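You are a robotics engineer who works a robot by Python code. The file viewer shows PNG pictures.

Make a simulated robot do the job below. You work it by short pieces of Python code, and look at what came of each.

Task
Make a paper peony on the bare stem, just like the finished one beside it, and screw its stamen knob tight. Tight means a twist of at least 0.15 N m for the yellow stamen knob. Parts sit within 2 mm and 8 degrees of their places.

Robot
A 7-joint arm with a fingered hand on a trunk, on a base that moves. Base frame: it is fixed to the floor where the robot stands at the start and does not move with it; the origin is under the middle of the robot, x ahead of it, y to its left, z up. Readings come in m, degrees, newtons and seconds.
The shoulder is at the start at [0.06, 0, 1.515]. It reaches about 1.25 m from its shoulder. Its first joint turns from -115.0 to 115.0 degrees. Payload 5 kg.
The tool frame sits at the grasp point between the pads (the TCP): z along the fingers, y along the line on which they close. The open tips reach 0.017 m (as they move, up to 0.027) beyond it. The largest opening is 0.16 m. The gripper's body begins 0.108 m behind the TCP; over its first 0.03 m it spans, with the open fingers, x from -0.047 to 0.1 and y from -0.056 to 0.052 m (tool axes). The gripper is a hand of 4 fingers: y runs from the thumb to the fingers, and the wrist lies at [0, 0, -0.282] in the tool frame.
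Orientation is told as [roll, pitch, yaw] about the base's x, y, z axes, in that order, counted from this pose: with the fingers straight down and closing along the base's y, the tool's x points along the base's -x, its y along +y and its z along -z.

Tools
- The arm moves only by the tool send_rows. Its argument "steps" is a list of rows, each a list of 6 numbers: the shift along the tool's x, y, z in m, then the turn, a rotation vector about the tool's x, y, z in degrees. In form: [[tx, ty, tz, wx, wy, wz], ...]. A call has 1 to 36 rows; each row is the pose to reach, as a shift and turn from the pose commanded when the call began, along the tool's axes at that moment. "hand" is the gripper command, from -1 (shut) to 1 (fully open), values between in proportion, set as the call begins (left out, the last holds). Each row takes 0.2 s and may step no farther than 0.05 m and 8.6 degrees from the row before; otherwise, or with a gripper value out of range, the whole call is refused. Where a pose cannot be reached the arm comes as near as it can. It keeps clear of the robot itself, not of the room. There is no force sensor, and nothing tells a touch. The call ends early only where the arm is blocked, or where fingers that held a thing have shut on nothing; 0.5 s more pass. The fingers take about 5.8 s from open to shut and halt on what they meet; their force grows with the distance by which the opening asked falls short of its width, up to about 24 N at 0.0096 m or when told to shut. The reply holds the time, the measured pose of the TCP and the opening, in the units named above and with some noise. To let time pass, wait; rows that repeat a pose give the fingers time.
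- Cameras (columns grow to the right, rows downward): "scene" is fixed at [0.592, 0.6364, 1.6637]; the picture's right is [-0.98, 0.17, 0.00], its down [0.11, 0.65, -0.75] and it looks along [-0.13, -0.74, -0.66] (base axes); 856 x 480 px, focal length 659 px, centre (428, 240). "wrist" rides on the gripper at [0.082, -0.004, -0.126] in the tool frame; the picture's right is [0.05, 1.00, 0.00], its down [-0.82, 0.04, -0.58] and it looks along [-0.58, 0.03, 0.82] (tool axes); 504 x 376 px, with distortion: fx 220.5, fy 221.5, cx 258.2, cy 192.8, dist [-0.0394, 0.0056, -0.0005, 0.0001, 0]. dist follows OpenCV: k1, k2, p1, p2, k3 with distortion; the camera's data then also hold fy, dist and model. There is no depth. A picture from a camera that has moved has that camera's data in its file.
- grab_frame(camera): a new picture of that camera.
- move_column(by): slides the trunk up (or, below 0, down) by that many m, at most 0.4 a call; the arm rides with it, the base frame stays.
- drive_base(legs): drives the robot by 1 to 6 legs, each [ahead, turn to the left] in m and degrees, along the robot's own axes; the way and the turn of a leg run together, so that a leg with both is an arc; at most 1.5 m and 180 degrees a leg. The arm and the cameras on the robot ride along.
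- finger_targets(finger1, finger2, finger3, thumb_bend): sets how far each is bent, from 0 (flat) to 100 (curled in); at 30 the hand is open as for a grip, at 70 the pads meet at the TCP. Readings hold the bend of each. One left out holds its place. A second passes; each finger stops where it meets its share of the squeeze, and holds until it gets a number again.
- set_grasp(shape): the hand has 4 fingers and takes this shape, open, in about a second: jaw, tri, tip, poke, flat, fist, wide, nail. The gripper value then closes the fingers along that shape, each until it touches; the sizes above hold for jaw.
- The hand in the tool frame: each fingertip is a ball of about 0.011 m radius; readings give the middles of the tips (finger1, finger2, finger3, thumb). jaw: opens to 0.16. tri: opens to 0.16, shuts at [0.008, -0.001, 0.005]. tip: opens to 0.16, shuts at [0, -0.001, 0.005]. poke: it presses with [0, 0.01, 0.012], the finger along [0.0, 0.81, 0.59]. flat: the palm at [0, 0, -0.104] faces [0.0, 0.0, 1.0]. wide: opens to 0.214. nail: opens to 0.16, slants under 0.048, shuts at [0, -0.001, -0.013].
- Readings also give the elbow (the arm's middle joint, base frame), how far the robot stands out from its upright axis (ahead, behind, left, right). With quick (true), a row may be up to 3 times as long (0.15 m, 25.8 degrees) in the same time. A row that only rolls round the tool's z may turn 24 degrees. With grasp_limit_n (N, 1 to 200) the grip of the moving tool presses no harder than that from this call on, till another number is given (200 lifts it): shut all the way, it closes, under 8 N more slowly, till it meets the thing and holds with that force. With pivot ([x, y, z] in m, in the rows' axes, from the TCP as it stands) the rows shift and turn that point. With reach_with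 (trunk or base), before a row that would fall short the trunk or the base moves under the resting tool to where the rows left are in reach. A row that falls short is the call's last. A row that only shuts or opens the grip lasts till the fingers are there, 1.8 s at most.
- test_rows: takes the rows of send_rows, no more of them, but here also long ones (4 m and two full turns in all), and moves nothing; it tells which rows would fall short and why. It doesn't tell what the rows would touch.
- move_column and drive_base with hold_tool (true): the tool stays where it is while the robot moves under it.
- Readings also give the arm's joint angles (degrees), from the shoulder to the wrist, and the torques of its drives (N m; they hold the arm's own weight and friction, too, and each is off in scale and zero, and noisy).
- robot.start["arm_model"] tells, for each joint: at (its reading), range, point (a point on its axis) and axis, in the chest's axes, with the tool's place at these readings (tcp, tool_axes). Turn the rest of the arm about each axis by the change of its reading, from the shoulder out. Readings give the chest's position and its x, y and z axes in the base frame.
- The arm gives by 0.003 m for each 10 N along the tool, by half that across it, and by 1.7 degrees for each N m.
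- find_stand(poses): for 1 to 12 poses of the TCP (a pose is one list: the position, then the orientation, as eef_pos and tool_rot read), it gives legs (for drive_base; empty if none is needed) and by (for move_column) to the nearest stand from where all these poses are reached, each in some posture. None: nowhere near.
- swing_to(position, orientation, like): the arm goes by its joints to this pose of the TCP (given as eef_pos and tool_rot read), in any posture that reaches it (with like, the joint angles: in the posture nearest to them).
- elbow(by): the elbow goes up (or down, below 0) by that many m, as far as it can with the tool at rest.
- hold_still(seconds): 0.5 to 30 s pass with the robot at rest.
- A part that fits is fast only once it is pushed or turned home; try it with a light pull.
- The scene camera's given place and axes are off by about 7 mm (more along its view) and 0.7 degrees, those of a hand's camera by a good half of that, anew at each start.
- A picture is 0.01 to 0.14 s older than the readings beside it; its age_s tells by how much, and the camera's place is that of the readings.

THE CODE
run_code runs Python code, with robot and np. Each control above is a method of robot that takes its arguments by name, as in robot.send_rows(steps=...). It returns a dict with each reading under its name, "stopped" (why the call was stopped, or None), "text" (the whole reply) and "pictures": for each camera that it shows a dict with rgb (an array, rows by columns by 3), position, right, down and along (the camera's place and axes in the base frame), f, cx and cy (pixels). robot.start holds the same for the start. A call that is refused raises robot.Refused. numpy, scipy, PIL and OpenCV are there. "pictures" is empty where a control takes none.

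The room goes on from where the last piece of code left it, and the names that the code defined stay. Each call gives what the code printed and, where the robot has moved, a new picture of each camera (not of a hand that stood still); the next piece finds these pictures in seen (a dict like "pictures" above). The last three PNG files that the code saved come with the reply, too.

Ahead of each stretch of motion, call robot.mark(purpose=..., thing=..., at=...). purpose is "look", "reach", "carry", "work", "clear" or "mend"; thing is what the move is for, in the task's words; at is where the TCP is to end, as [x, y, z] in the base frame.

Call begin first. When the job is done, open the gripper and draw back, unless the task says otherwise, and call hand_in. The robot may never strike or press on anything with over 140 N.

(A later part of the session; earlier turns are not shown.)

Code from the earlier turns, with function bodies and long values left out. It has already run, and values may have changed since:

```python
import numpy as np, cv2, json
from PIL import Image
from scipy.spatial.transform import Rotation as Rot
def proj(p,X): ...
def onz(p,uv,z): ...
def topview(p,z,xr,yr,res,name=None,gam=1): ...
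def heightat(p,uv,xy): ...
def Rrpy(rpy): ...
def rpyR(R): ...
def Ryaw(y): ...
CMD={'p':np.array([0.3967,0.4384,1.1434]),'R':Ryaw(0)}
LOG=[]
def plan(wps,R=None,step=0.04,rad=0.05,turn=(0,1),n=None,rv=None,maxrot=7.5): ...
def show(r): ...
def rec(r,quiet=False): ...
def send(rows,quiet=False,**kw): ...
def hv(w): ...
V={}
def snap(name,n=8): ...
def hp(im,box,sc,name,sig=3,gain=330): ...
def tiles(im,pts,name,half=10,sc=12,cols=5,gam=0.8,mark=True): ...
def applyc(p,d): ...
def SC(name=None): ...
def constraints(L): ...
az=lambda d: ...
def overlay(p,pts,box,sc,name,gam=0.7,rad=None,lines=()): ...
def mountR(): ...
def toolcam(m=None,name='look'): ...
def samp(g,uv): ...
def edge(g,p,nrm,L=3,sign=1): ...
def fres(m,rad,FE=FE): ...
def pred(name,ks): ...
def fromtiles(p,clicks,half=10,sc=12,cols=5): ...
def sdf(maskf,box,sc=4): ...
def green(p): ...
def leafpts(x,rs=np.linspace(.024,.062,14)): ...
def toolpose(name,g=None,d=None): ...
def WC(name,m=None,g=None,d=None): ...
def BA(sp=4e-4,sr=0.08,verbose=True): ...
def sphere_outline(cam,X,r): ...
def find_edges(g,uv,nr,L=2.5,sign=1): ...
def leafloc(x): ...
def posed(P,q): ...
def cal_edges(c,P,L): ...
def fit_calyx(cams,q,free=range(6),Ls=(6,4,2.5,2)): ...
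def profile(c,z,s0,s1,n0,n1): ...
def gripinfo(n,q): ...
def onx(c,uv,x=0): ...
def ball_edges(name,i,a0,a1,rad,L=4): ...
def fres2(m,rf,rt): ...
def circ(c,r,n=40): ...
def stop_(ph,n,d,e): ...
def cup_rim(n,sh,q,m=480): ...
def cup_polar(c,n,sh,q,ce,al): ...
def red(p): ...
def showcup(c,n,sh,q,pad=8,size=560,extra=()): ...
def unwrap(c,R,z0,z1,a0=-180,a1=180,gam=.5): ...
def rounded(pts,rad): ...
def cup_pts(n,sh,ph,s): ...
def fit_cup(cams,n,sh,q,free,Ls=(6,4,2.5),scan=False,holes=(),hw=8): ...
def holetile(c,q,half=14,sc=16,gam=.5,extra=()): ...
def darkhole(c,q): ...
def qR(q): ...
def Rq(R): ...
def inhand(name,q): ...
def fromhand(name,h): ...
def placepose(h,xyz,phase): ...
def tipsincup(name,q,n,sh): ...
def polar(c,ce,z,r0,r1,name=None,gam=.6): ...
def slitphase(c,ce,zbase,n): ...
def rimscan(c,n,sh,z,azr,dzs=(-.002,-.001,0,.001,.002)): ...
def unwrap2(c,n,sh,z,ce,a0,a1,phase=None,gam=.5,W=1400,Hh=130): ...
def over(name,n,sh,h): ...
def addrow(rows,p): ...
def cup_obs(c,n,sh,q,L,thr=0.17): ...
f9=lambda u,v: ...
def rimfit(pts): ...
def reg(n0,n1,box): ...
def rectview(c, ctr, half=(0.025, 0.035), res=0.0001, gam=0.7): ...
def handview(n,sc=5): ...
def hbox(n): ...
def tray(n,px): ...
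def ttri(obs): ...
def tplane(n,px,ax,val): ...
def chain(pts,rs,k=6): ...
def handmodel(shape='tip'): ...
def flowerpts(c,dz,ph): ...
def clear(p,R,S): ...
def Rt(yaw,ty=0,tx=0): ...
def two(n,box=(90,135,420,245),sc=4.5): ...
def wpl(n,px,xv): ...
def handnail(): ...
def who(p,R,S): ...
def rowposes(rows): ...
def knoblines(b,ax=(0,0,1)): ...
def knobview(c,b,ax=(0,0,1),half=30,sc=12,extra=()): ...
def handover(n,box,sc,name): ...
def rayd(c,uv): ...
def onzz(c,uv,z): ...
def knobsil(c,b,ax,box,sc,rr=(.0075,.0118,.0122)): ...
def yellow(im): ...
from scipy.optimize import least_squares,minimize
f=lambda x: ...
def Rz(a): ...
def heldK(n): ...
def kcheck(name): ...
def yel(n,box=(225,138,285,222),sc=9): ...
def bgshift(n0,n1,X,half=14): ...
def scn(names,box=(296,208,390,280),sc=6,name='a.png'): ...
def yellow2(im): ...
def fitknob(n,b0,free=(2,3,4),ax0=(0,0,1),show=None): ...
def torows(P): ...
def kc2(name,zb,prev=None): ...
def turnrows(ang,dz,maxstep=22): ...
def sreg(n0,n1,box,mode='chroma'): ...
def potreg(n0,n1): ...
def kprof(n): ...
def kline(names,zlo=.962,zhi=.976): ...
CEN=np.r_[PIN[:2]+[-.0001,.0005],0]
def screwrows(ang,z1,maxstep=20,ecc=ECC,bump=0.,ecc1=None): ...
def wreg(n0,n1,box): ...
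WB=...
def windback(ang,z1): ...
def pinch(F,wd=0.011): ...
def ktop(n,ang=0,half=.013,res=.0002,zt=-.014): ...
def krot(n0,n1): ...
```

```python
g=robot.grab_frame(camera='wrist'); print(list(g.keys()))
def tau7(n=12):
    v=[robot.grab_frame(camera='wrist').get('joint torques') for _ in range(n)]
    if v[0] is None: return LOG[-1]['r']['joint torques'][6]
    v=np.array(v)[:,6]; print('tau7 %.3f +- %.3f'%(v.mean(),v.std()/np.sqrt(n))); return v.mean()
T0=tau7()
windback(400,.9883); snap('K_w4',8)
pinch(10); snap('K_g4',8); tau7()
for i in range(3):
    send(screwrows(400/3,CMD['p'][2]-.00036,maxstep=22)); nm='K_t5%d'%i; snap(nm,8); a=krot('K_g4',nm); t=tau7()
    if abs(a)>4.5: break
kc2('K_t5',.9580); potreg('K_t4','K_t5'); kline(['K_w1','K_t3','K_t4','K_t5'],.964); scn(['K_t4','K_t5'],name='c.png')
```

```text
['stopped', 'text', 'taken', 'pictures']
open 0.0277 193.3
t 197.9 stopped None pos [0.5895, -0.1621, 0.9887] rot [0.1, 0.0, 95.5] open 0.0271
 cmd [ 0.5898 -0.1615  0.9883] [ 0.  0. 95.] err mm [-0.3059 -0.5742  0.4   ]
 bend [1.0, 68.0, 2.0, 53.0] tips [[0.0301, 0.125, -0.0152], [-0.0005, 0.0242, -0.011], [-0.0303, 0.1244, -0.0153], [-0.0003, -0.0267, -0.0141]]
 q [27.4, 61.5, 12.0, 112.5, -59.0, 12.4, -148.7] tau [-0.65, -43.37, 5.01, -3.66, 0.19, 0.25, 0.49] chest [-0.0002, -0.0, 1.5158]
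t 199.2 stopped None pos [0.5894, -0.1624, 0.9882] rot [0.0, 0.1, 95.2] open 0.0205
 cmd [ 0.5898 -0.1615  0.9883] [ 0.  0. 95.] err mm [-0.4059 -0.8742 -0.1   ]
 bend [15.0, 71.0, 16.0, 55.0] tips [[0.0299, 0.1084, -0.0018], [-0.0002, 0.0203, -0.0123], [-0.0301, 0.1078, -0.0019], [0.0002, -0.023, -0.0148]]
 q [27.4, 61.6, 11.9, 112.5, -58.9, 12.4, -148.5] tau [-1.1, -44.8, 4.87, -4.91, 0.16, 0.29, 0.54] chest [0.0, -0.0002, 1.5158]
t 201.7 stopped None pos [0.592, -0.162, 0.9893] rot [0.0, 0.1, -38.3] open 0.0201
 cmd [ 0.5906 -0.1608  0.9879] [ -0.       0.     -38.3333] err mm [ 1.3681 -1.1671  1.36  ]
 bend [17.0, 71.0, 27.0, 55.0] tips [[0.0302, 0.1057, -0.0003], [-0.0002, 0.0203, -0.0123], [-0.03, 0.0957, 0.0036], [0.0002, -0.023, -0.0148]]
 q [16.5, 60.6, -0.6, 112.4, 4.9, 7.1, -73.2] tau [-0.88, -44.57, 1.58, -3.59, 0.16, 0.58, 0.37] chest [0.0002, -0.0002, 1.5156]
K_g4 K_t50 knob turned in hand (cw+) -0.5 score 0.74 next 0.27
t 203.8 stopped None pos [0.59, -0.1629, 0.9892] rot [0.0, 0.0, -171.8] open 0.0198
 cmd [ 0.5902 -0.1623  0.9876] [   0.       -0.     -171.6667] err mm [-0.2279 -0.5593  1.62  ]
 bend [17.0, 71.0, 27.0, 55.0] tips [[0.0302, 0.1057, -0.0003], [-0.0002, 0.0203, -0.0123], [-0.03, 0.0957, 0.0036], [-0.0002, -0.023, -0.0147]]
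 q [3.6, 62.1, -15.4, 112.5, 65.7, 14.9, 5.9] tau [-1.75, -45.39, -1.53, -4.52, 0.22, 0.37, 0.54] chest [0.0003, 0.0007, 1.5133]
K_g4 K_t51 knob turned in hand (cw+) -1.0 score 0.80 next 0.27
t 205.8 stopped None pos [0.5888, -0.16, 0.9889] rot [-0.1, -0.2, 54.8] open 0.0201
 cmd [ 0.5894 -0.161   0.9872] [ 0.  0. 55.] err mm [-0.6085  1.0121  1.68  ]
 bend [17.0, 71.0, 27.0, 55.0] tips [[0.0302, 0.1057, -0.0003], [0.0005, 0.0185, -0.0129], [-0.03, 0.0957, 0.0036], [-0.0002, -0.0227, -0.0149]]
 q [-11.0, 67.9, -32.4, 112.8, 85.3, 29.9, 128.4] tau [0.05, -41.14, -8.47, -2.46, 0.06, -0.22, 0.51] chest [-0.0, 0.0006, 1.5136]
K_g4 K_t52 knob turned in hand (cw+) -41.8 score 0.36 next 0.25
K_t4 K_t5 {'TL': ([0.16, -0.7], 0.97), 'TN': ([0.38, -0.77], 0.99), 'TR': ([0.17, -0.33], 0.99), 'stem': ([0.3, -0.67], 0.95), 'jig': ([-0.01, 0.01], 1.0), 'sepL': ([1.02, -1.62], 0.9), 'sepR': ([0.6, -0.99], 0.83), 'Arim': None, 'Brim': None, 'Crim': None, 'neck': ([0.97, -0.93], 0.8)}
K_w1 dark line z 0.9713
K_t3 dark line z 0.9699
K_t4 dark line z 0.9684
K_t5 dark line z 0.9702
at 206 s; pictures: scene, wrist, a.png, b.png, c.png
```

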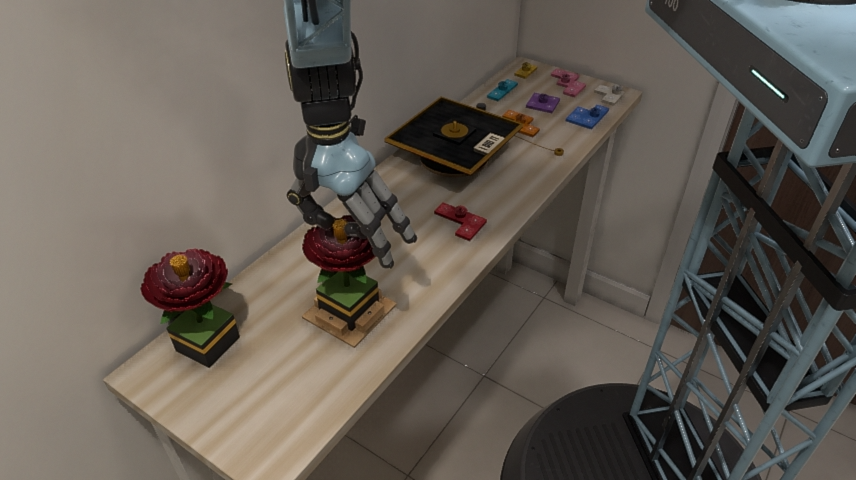

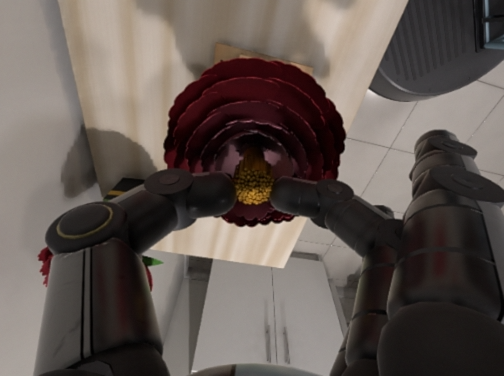

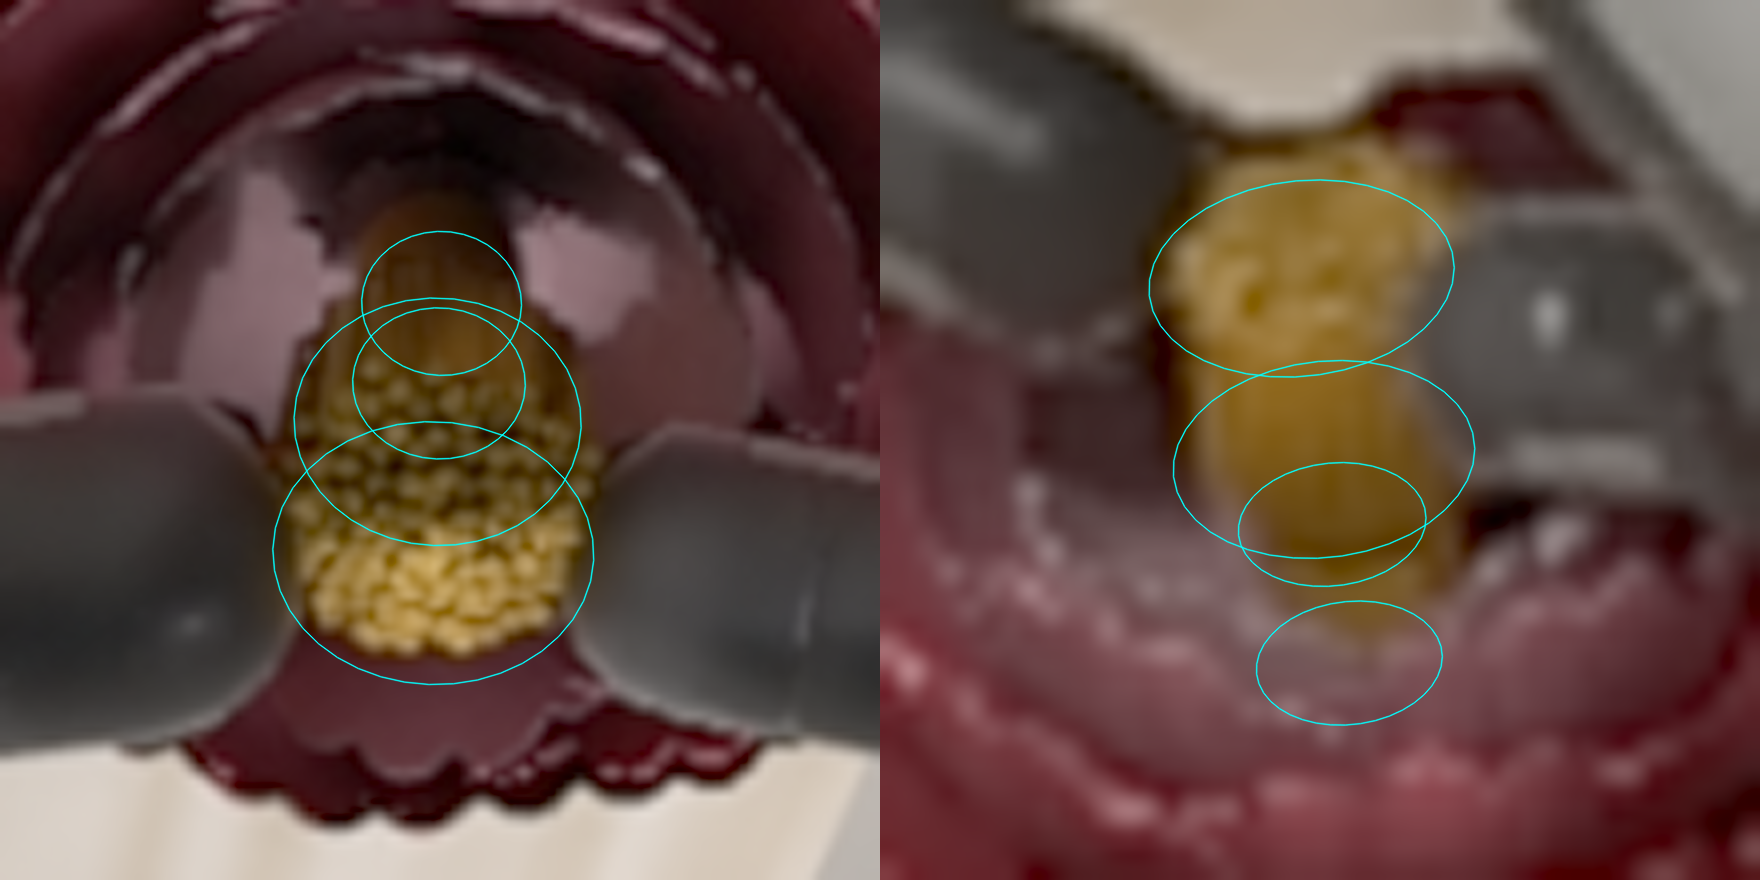

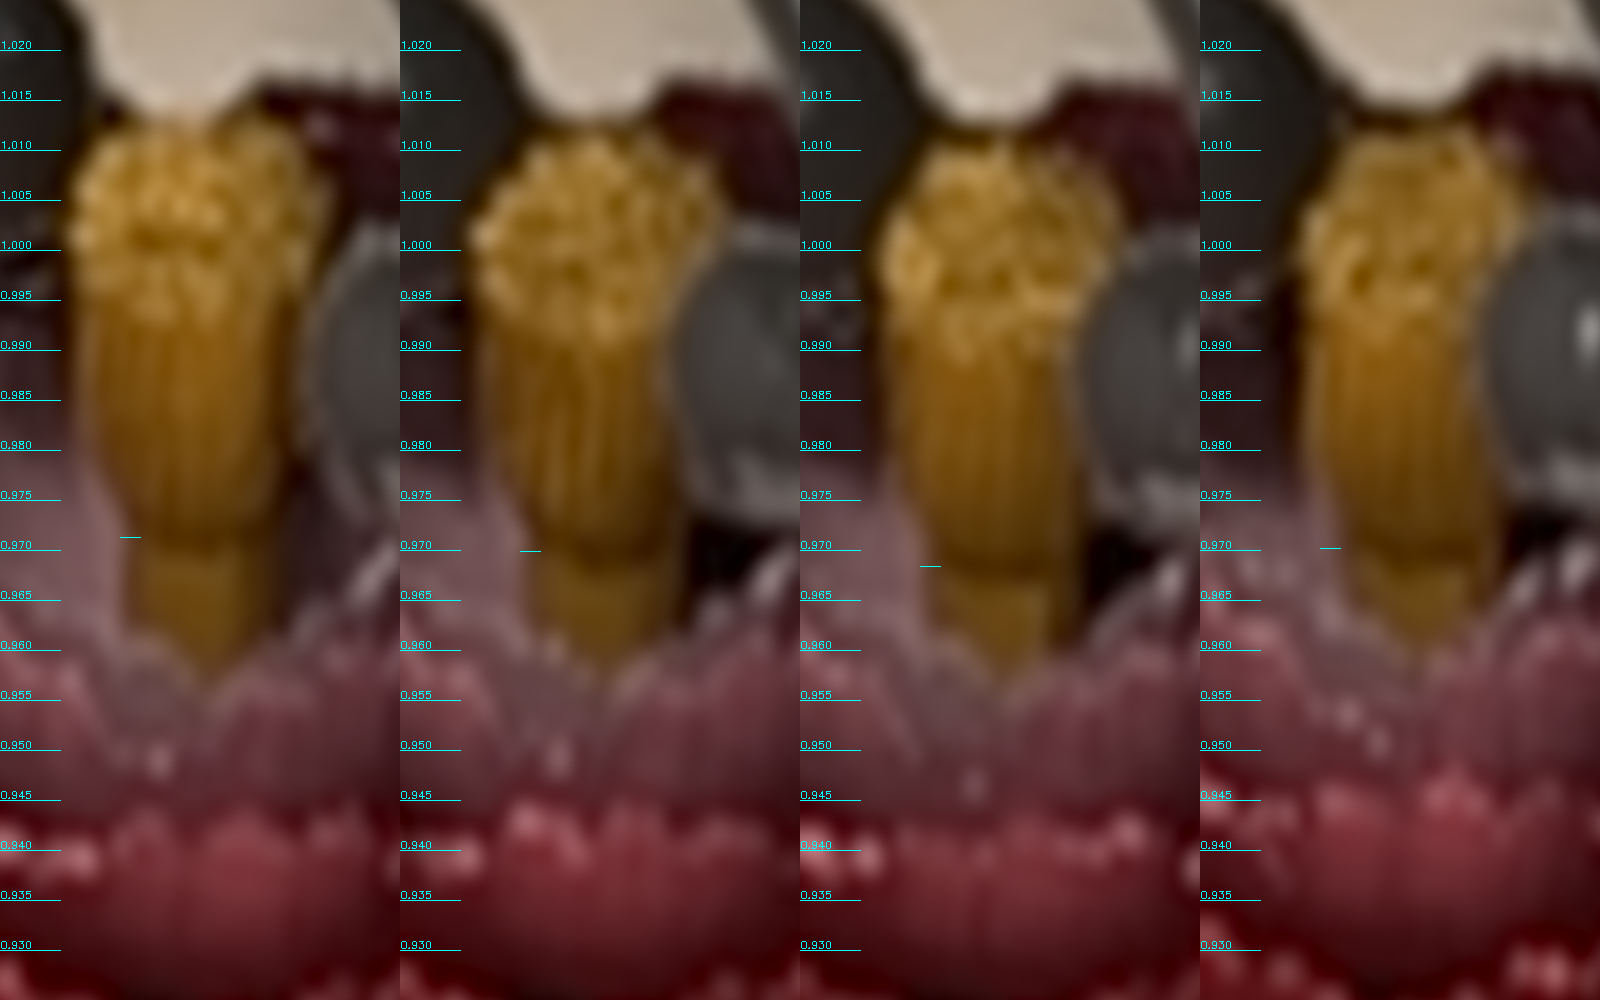

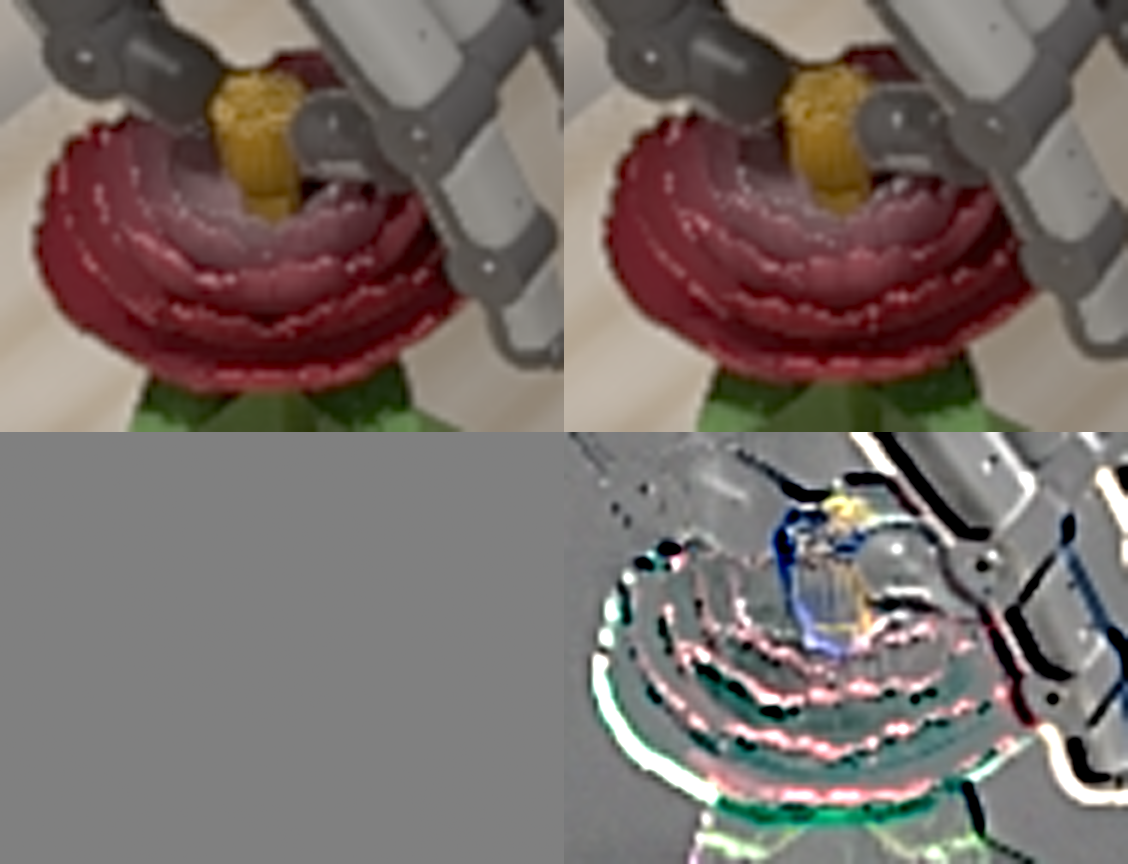

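```python
print(list(robot.test_rows(steps=[[0,0,0,0,0,0]]).keys()))
def camrot(n0,n1):
    # small rotation of the hand between two wrist pictures, from the background
    g=[np.clip(255*(V[n]['w']['rgbf'].mean(-1)/V[n]['w']['rgbf'][:60,:150].mean()/2)**.7,0,255).astype(np.uint8) for n in (n0,n1)]
    dark=(V[n0]['w']['rgbf'][...,1]<62)|(V[n1]['w']['rgbf'][...,1]<62); chg=cv2.GaussianBlur(np.abs(g[0].astype(np.float32)-g[1]),(0,0),3)>9
    m=(~cv2.dilate((dark|chg).astype(np.uint8),np.ones((17,17),np.uint8)).astype(bool)).astype(np.uint8)
    p0=cv2.goodFeaturesToTrack(g[0],200,.02,6,mask=m); p1,st,er=cv2.calcOpticalFlowPyrLK(g[0],g[1],p0,None,winSize=(13,13),maxLevel=1,criteria=(3,50,.001))
    tc=toolcam(None,n0); ok=st[:,0]>0
    D=[np.array([rayd(tc,u+.5) for u in p[ok,0]]) for p in (p0,p1)]; D=[d/np.linalg.norm(d,axis=1)[:,None] for d in D]
    o=least_squares(lambda w:(220*(Rot.from_rotvec(w,degrees=True).apply(D[1])-D[0])).ravel(),np.zeros(3),loss='cauchy',f_scale=.08)
    print(n0,n1,'hand turned (tool axes, deg)',o.x.round(3),'n',ok.sum(),'med px',np.median(abs(o.fun)).round(3)); return o.x
snap('K_t5b',12)
send([[0,0,0,0,0,0]],hand=hv(0.028))
kc2('K_o5',.9580); potreg('K_t4','K_o5'); kline(['K_t4','K_t5','K_o5'],.964); scn(['K_t4','K_o5'],name='c.png')
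camrot('K_t52','K_t5b'); camrot('K_t5b','K_o5'); camrot('K_w4','K_g4'); krot('K_t4','K_o5'); krot('K_g4','K_o5')
```

```text
['stopped', 'text', 'every row is in reach', 'fingertips at the last pose, as now bent (base frame)', 'pictures']
t 207.3 stopped None pos [0.5893, -0.1618, 0.989] rot [0.0, -0.1, 55.1] open 0.028
 cmd [ 0.5894 -0.161   0.9872] [ 0.  0. 55.] err mm [-0.1085 -0.7879  1.78  ]
 bend [7.0, 69.0, 9.0, 53.0] tips [[0.0296, 0.1172, -0.0092], [0.0001, 0.0242, -0.0122], [-0.0305, 0.1157, -0.0083], [0.0, -0.0273, -0.0134]]
 q [-10.9, 67.9, -32.3, 112.8, 85.2, 29.9, 128.0] tau [-1.45, -42.85, -7.22, -3.04, 0.2, 0.22, 0.39] chest [-0.0, 0.0004, 1.5136]
K_t4 K_o5 {'TL': ([-0.05, 0.26], 0.99), 'TN': ([0.12, 0.07], 1.0), 'TR': ([-0.02, -0.04], 1.0), 'stem': ([-0.02, 0.09], 0.99), 'jig': ([-0.01, 0.01], 1.0), 'sepL': ([-0.02, 0.12], 0.95), 'sepR': ([0.33, 0.15], 0.87), 'Arim': ([-0.04, -0.05], 0.94), 'Brim': ([0.11, -0.02], 0.95), 'Crim': ([-0.16, -0.06], 0.83), 'neck': ([-0.19, 0.51], 0.84)}
K_t4 dark line z 0.9684
K_t5 dark line z 0.9702
K_o5 dark line z 0.9668
K_t52 K_t5b hand turned (tool axes, deg) [-0.001 -0.     0.   ] n 51 med px 0.005
K_t5b K_o5 hand turned (tool axes, deg) [-0.024  0.093 -0.171] n 42 med px 0.111
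K_w4 K_g4 hand turned (tool axes, deg) [-0.061 -0.011  0.318] n 45 med px 0.095
K_t4 K_o5 knob turned in hand (cw+) 1.2 score 0.83 next 0.27
K_g4 K_o5 knob turned in hand (cw+) -39.0 score 0.62 next 0.30
at 207 s; pictures: scene, wrist, a.png, b.png, c.png
```

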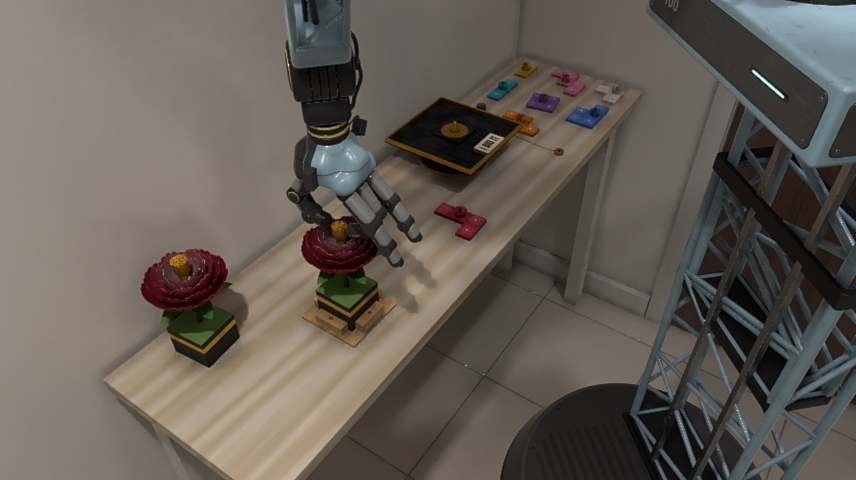

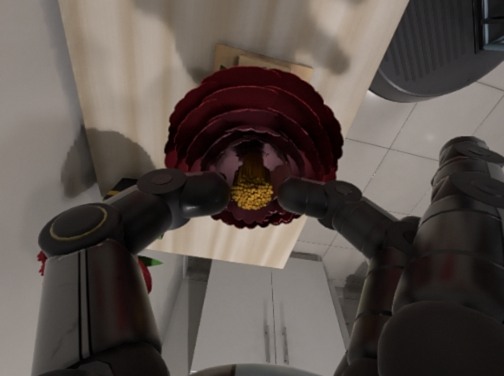

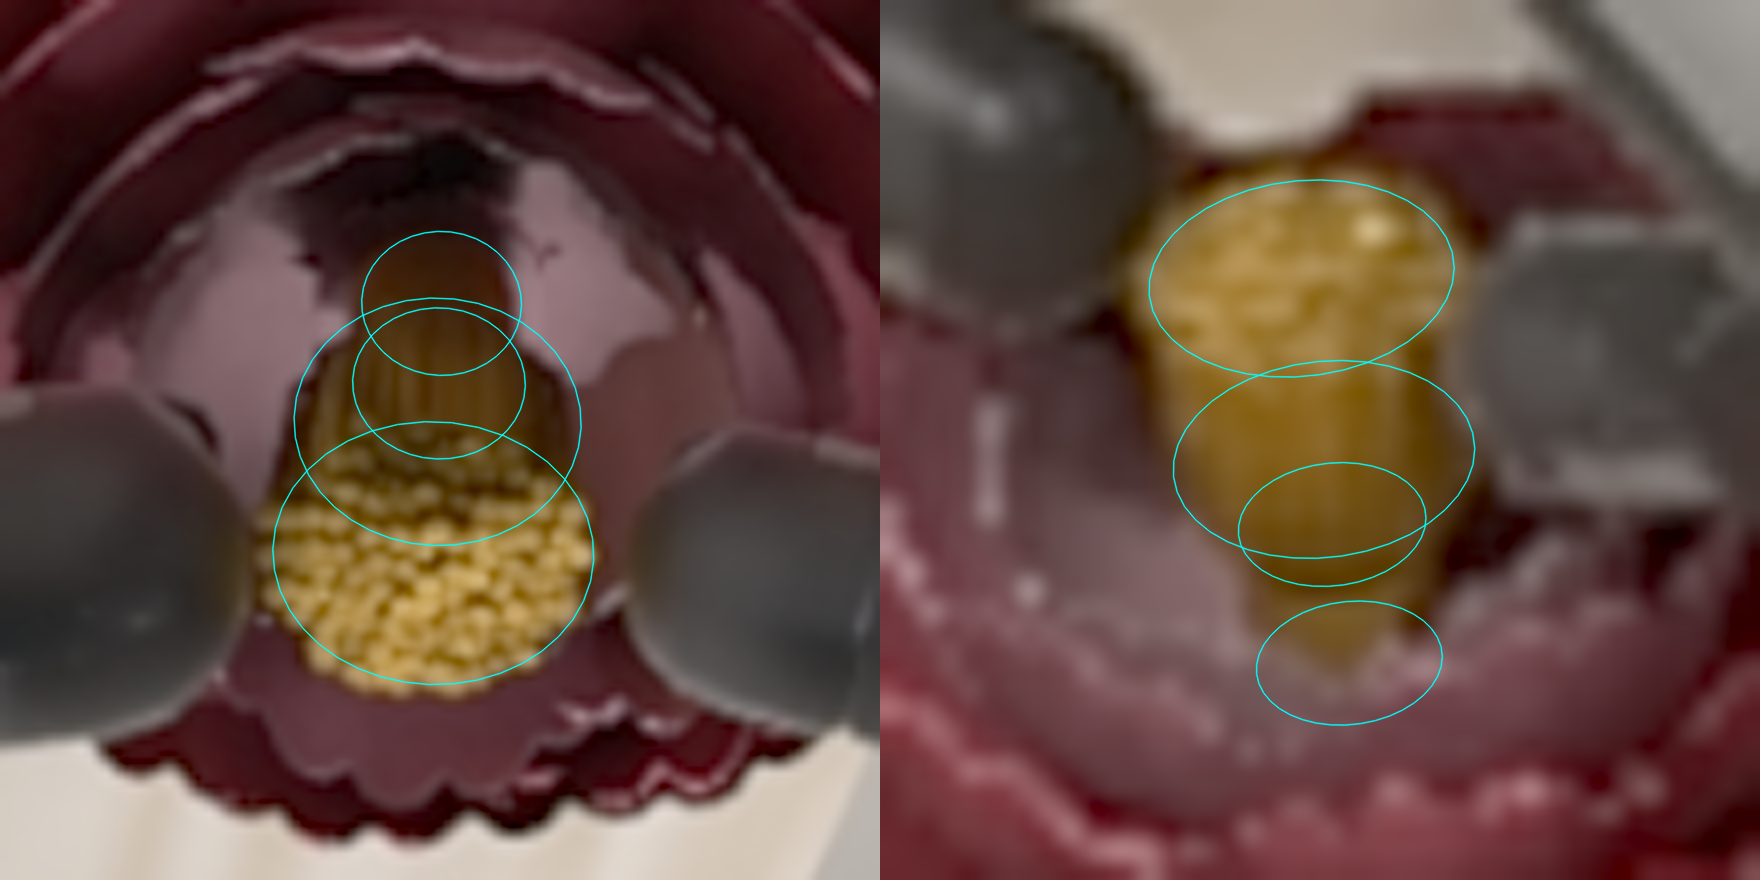

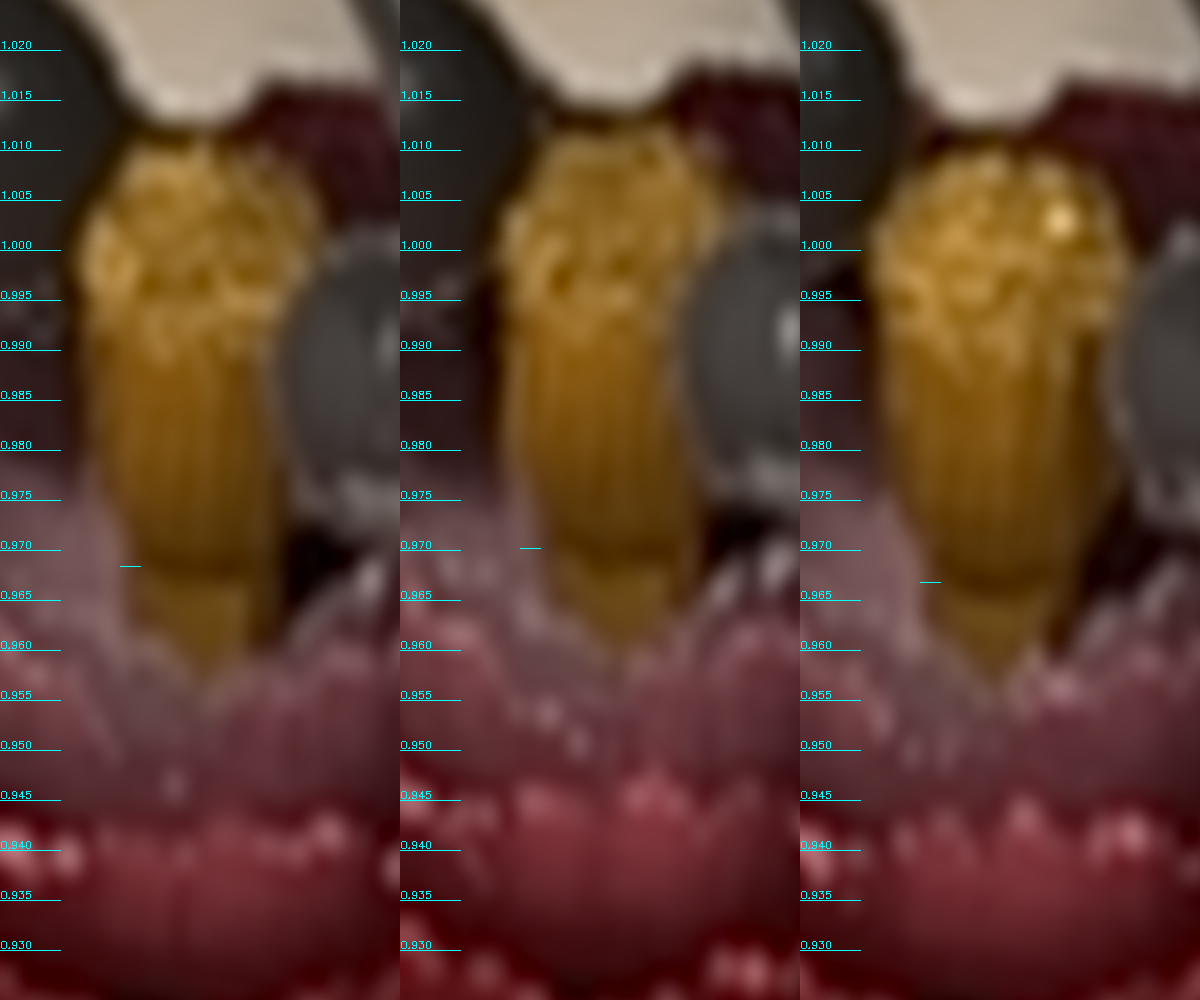

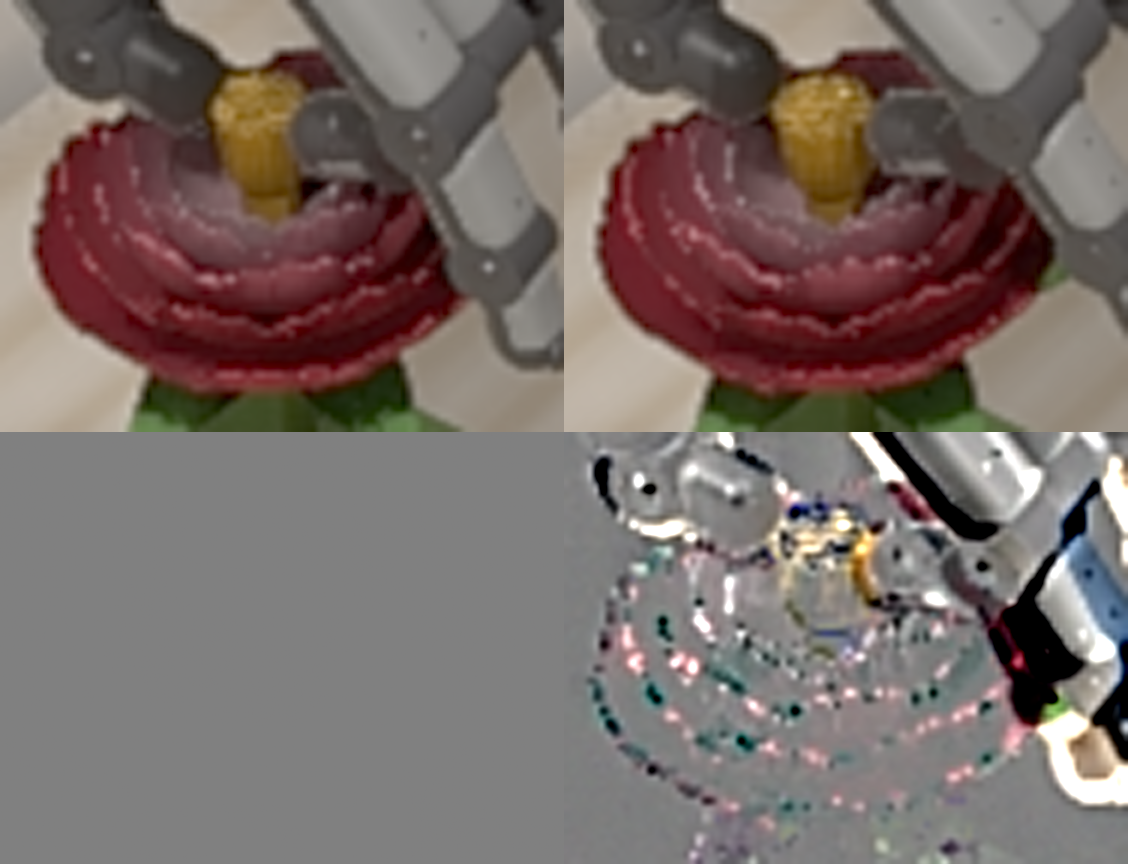

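```python
t7=np.array([L['r']['joint torques'][6] for L in LOG]); print('baseline',t7[:-2].mean().round(3),t7[:-2].std().round(3),'recent',t7[-30:-2].mean().round(3))
robot.mark(purpose='work',thing='yellow stamen knob',at=[float(CEN[0]),float(CEN[1]),0.987])
send(screwrows(-40,.9870,maxstep=14,bump=.002,ecc=np.array([0,-.0006,0]))); snap('K_w5',8)
send([[0,0,0,0,0,0]],hand=hv(0.008),grasp_limit_n=18)
kc2('K_g5',.9575); potreg('K_w5','K_g5'); krot('K_o5','K_w5'); krot('K_w5','K_g5')
```

```text
baseline 0.49 0.06 recent 0.504
t 208.7 stopped None pos [0.5895, -0.1618, 0.9888] rot [0.0, -0.2, 95.1] open 0.0281
 cmd [ 0.5895 -0.1616  0.987 ] [ 0.  0. 95.] err mm [-0.007 -0.248  1.8  ]
 bend [8.0, 69.0, 1.0, 53.0] tips [[0.0306, 0.1166, -0.0075], [0.0001, 0.0242, -0.0122], [-0.0295, 0.1255, -0.0146], [0.0, -0.0273, -0.0134]]
 q [-9.3, 67.2, -30.5, 112.5, 83.4, 28.2, 88.9] tau [-1.21, -42.18, -6.5, -3.33, 0.08, 0.34, 0.51] chest [0.0002, -0.0002, 1.5171]
t 210.1 stopped None pos [0.5895, -0.1615, 0.9886] rot [0.0, -0.1, 94.8] open 0.0187
 cmd [ 0.5895 -0.1616  0.987 ] [ 0.  0. 95.] err mm [-0.007  0.052  1.6  ]
 bend [16.0, 71.0, 16.0, 55.0] tips [[0.0294, 0.1075, -0.0006], [-0.0001, 0.0192, -0.0117], [-0.0303, 0.1082, -0.0023], [0.0004, -0.0235, -0.0146]]
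 q [-9.3, 67.2, -30.5, 112.5, 83.4, 28.2, 89.0] tau [-1.49, -42.76, -7.12, -3.72, 0.09, 0.2, 0.54] chest [0.0004, 0.0002, 1.5171]
K_w5 K_g5 {'TL': ([0.0, -0.01], 1.0), 'TN': ([-0.0, -0.0], 1.0), 'TR': ([-0.02, 0.03], 0.98), 'stem': ([-0.01, -0.02], 1.0), 'jig': ([-0.01, 0.0], 1.0), 'sepL': ([-0.0, 0.0], 1.0), 'sepR': ([-0.01, 0.02], 1.0), 'Arim': ([0.02, -0.0], 1.0), 'Brim': ([0.0, 0.0], 1.0), 'Crim': ([0.02, -0.01], 0.98), 'neck': ([0.3, -0.08], 0.75)}
K_o5 K_w5 knob turned in hand (cw+) 40.0 score 0.63 next 0.29
K_w5 K_g5 knob turned in hand (cw+) 0.0 score 0.97 next 0.27
at 210 s; pictures: scene, wrist, a.png
```

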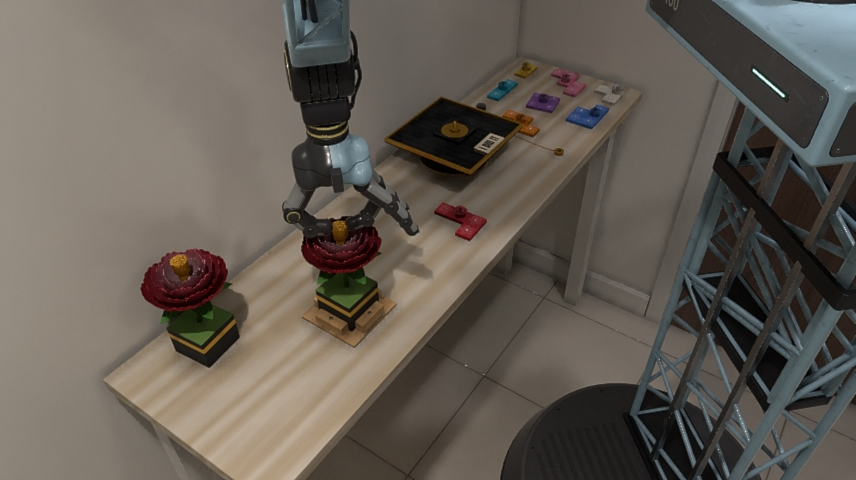

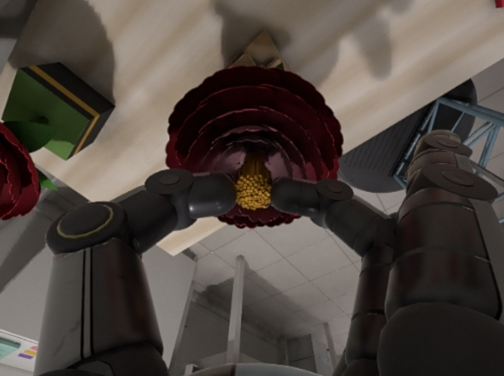

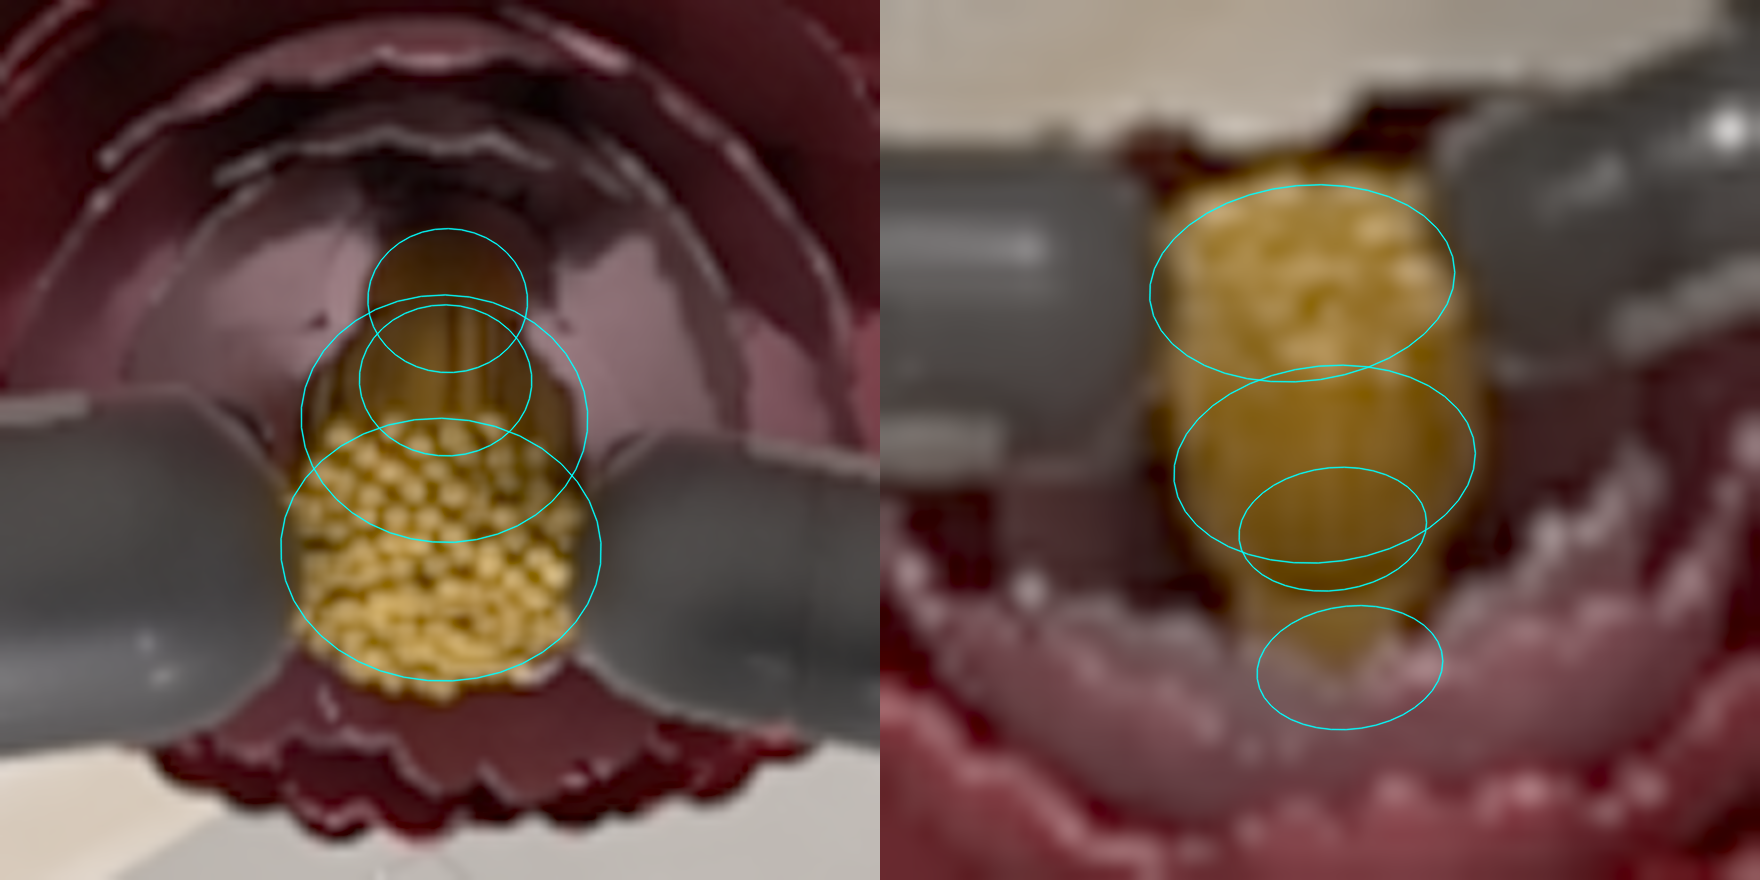

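```python
def tighten(ang,n,name,ref='K_g5'):
    rows=np.zeros((n,6)); rows[:,5]=np.arange(1,n+1)/n*ang
    r=send(rows); snap(name,8); print('twist',round(r['joint torques'][6]-.495,2)); krot(ref,name); potreg(ref,name)
tighten(8,4,'K_x1'); camrot('K_g5','K_x1')
Image.fromarray(np.hstack([yel('K_g5',box=(205,138,305,222),sc=8),yel('K_x1',box=(205,138,305,222),sc=8)])).save('a.png')
```

```text
t 211.2 stopped None pos [0.5894, -0.1616, 0.9885] rot [-0.1, -0.1, 87.6] open 0.0187
 cmd [ 0.5895 -0.1616  0.987 ] [ 0.  0. 87.] err mm [-0.107 -0.048  1.5  ]
 bend [19.0, 71.0, 27.0, 55.0] tips [[0.0293, 0.102, 0.0015], [-0.0001, 0.0192, -0.0117], [-0.0302, 0.0951, 0.0039], [0.0004, -0.0235, -0.0146]]
 q [-9.5, 67.3, -30.7, 112.5, 83.9, 28.4, 96.0] tau [-0.85, -43.23, -5.89, -2.96, 0.31, 0.46, 0.58] chest [0.0003, 0.0002, 1.5171]
twist 0.08
K_g5 K_x1 knob turned in hand (cw+) -3.0 score 0.88 next 0.28
K_g5 K_x1 {'TL': ([0.02, -0.23], 0.99), 'TN': ([-0.17, -0.08], 1.0), 'TR': ([0.07, -0.02], 0.97), 'stem': ([0.0, -0.09], 0.99), 'jig': ([-0.01, 0.02], 1.0), 'sepL': ([0.24, -0.32], 0.88), 'sepR': ([-0.62, -0.23], 0.84), 'Arim': ([-0.05, 0.0], 0.91), 'Brim': ([-0.13, -0.09], 0.88), 'Crim': ([-0.39, -0.09], 0.83), 'neck': ([-0.26, -0.29], 0.89)}
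Traceback (most recent call last):
  File "code139", line 4, in <module>
    tighten(8,4,'K_x1'); camrot('K_g5','K_x1')
                         ~~~~~~^^^^^^^^^^^^^^^
  File "code137", line 9, in camrot
    D=[np.array([rayd(tc,u+.5) for u in p[ok,0]]) for p in (p0,p1)]; D=[d/np.linalg.norm(d,axis=1)[:,None] for d in D]
                                                                          ~~~~~~~~~~~~~~^^^^^^^^^^
numpy.exceptions.AxisError: axis 1 is out of bounds for array of dimension 1
at 211 s; pictures: scene, wrist
```

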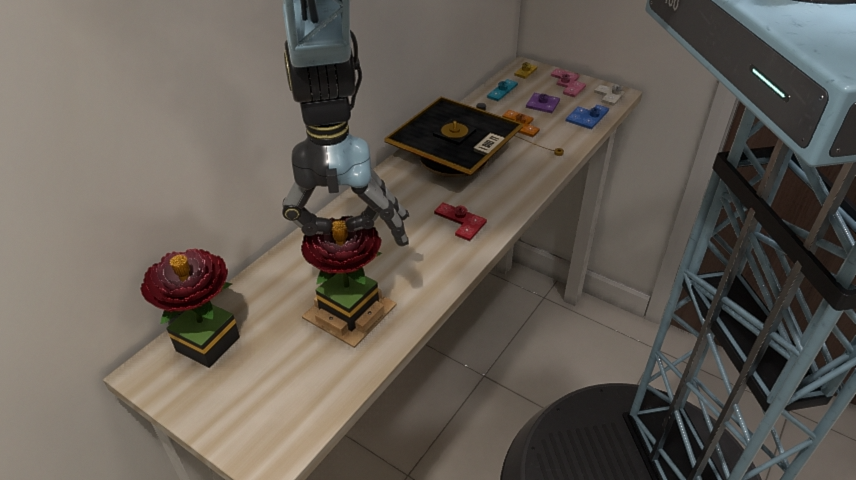

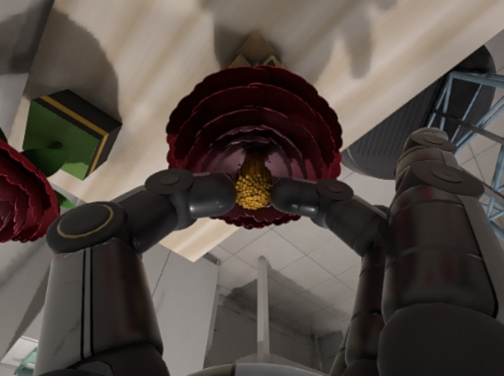

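```python
tighten(10,4,'K_x2')
Image.fromarray(np.hstack([yel('K_g5',box=(215,138,295,222),sc=7),yel('K_x1',box=(215,138,295,222),sc=7),yel('K_x2',box=(215,138,295,222),sc=7)])).save('a.png')
```

```text
t 212.3 stopped None pos [0.5892, -0.1613, 0.9886] rot [-0.1, -0.2, 77.8] open 0.0187
 cmd [ 0.5895 -0.1616  0.987 ] [ 0.  0. 77.] err mm [-0.307  0.252  1.6  ]
 bend [19.0, 71.0, 27.0, 55.0] tips [[0.0293, 0.102, 0.0015], [-0.0001, 0.0192, -0.0117], [-0.0302, 0.0951, 0.0039], [0.0004, -0.0235, -0.0146]]
 q [-9.8, 67.4, -31.0, 112.6, 84.2, 28.7, 105.8] tau [-1.0, -41.88, -6.45, -0.82, 0.16, 0.42, 0.79] chest [0.0006, 0.0001, 1.5171]
twist 0.3
K_g5 K_x2 knob turned in hand (cw+) -4.0 score 0.80 next 0.28
K_g5 K_x2 {'TL': ([0.01, -0.26], 0.99), 'TN': ([-0.15, -0.08], 1.0), 'TR': ([0.09, -0.02], 0.96), 'stem': ([-0.04, -0.09], 0.99), 'jig': ([-0.0, 0.01], 1.0), 'sepL': ([0.25, -0.26], 0.85), 'sepR': ([-0.54, -0.17], 0.84), 'Arim': ([0.05, 0.04], 0.94), 'Brim': ([0.09, 0.01], 0.93), 'Crim': ([-0.17, 0.1], 0.89), 'neck': ([-0.47, -0.08], 0.48)}
at 212 s; pictures: scene, wrist, a.png
```

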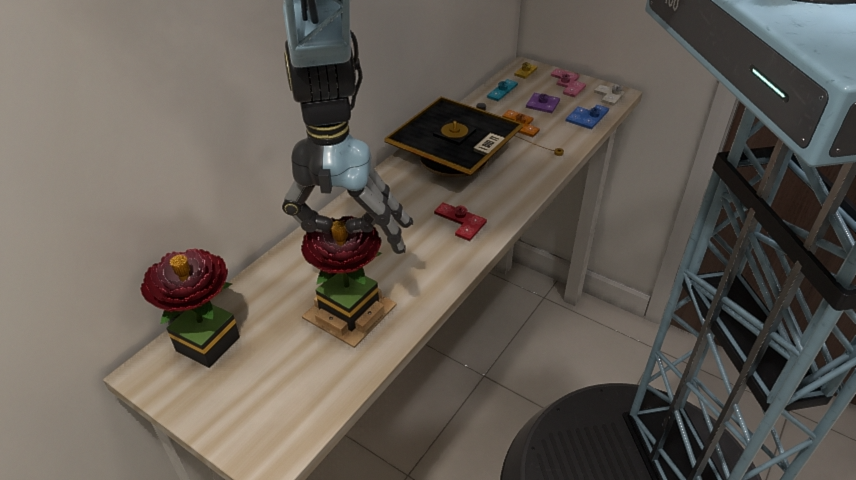

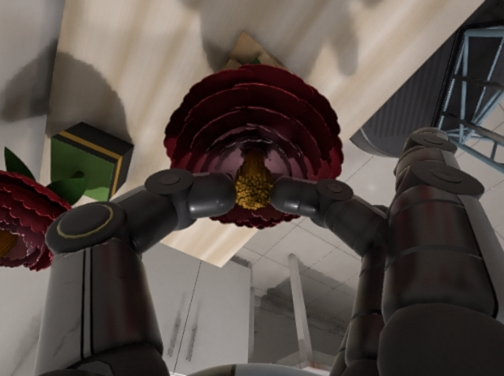

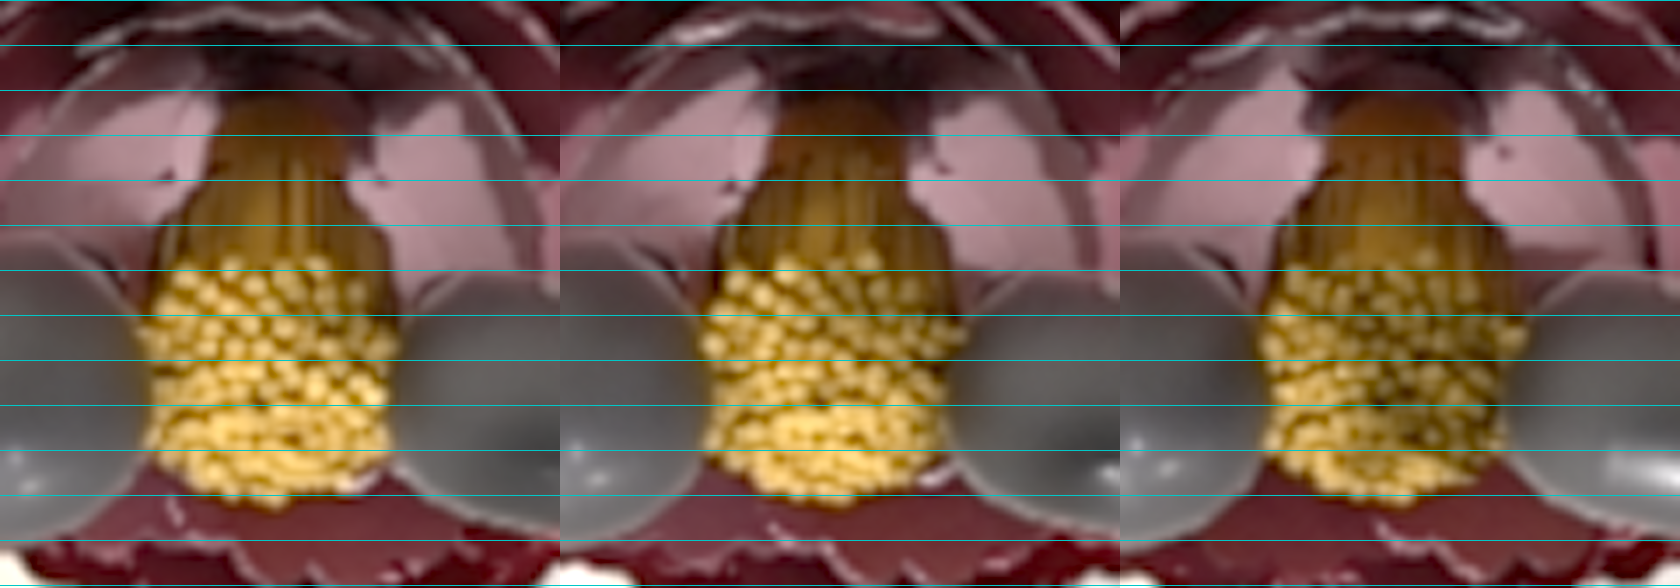

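```python
tighten(5,3,'K_x3')
tw=[LOG[-1]['r']['joint torques'][6]]
for i in range(3):
    r=robot.hold_still(seconds=0.5); tw.append(r['joint torques'][6]); print(r['tool_rot'],r['joint angles'][6])
print(np.array(tw)-.495,np.mean(tw)-.495)
snap('K_x4',8); krot('K_g5','K_x4'); krot('K_x2','K_x3')
```

```text
t 213.1 stopped None pos [0.5892, -0.1613, 0.9886] rot [0.1, 0.0, 72.5] open 0.0187
 cmd [ 0.5895 -0.1616  0.987 ] [ 0.  0. 72.] err mm [-0.307  0.252  1.6  ]
 bend [19.0, 71.0, 27.0, 55.0] tips [[0.0293, 0.102, 0.0015], [-0.0001, 0.0192, -0.0117], [-0.0302, 0.0951, 0.0039], [0.0004, -0.0235, -0.0146]]
 q [-10.5, 67.7, -31.8, 112.6, 84.6, 29.5, 111.0] tau [-0.61, -40.33, -7.62, -0.39, -0.09, 0.05, 0.59] chest [-0.0004, -0.0, 1.5136]
twist 0.09
K_g5 K_x3 knob turned in hand (cw+) -4.0 score 0.78 next 0.26
K_g5 K_x3 {'TL': ([0.0, -0.29], 0.99), 'TN': ([-0.14, -0.1], 1.0), 'TR': ([0.09, -0.02], 0.96), 'stem': ([-0.06, -0.06], 0.99), 'jig': ([-0.01, 0.01], 1.0), 'sepL': ([0.21, -0.27], 0.86), 'sepR': ([-0.53, -0.22], 0.84), 'Arim': ([0.04, 0.02], 0.93), 'Brim': ([0.07, -0.04], 0.92), 'Crim': ([-0.09, 0.08], 0.91), 'neck': ([-1.06, -0.44], 0.42)}
[0.1, 0.0, 72.5] 111.0
[0.1, 0.0, 72.5] 111.0
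[0.1, 0.0, 72.5] 111.0
[0.095 0.225 0.225 0.245] 0.19750000000000012
K_g5 K_x4 knob turned in hand (cw+) -4.0 score 0.78 next 0.26
K_x2 K_x3 knob turned in hand (cw+) 0.0 score 0.79 next 0.24
at 215 s; pictures: scene, wrist
```

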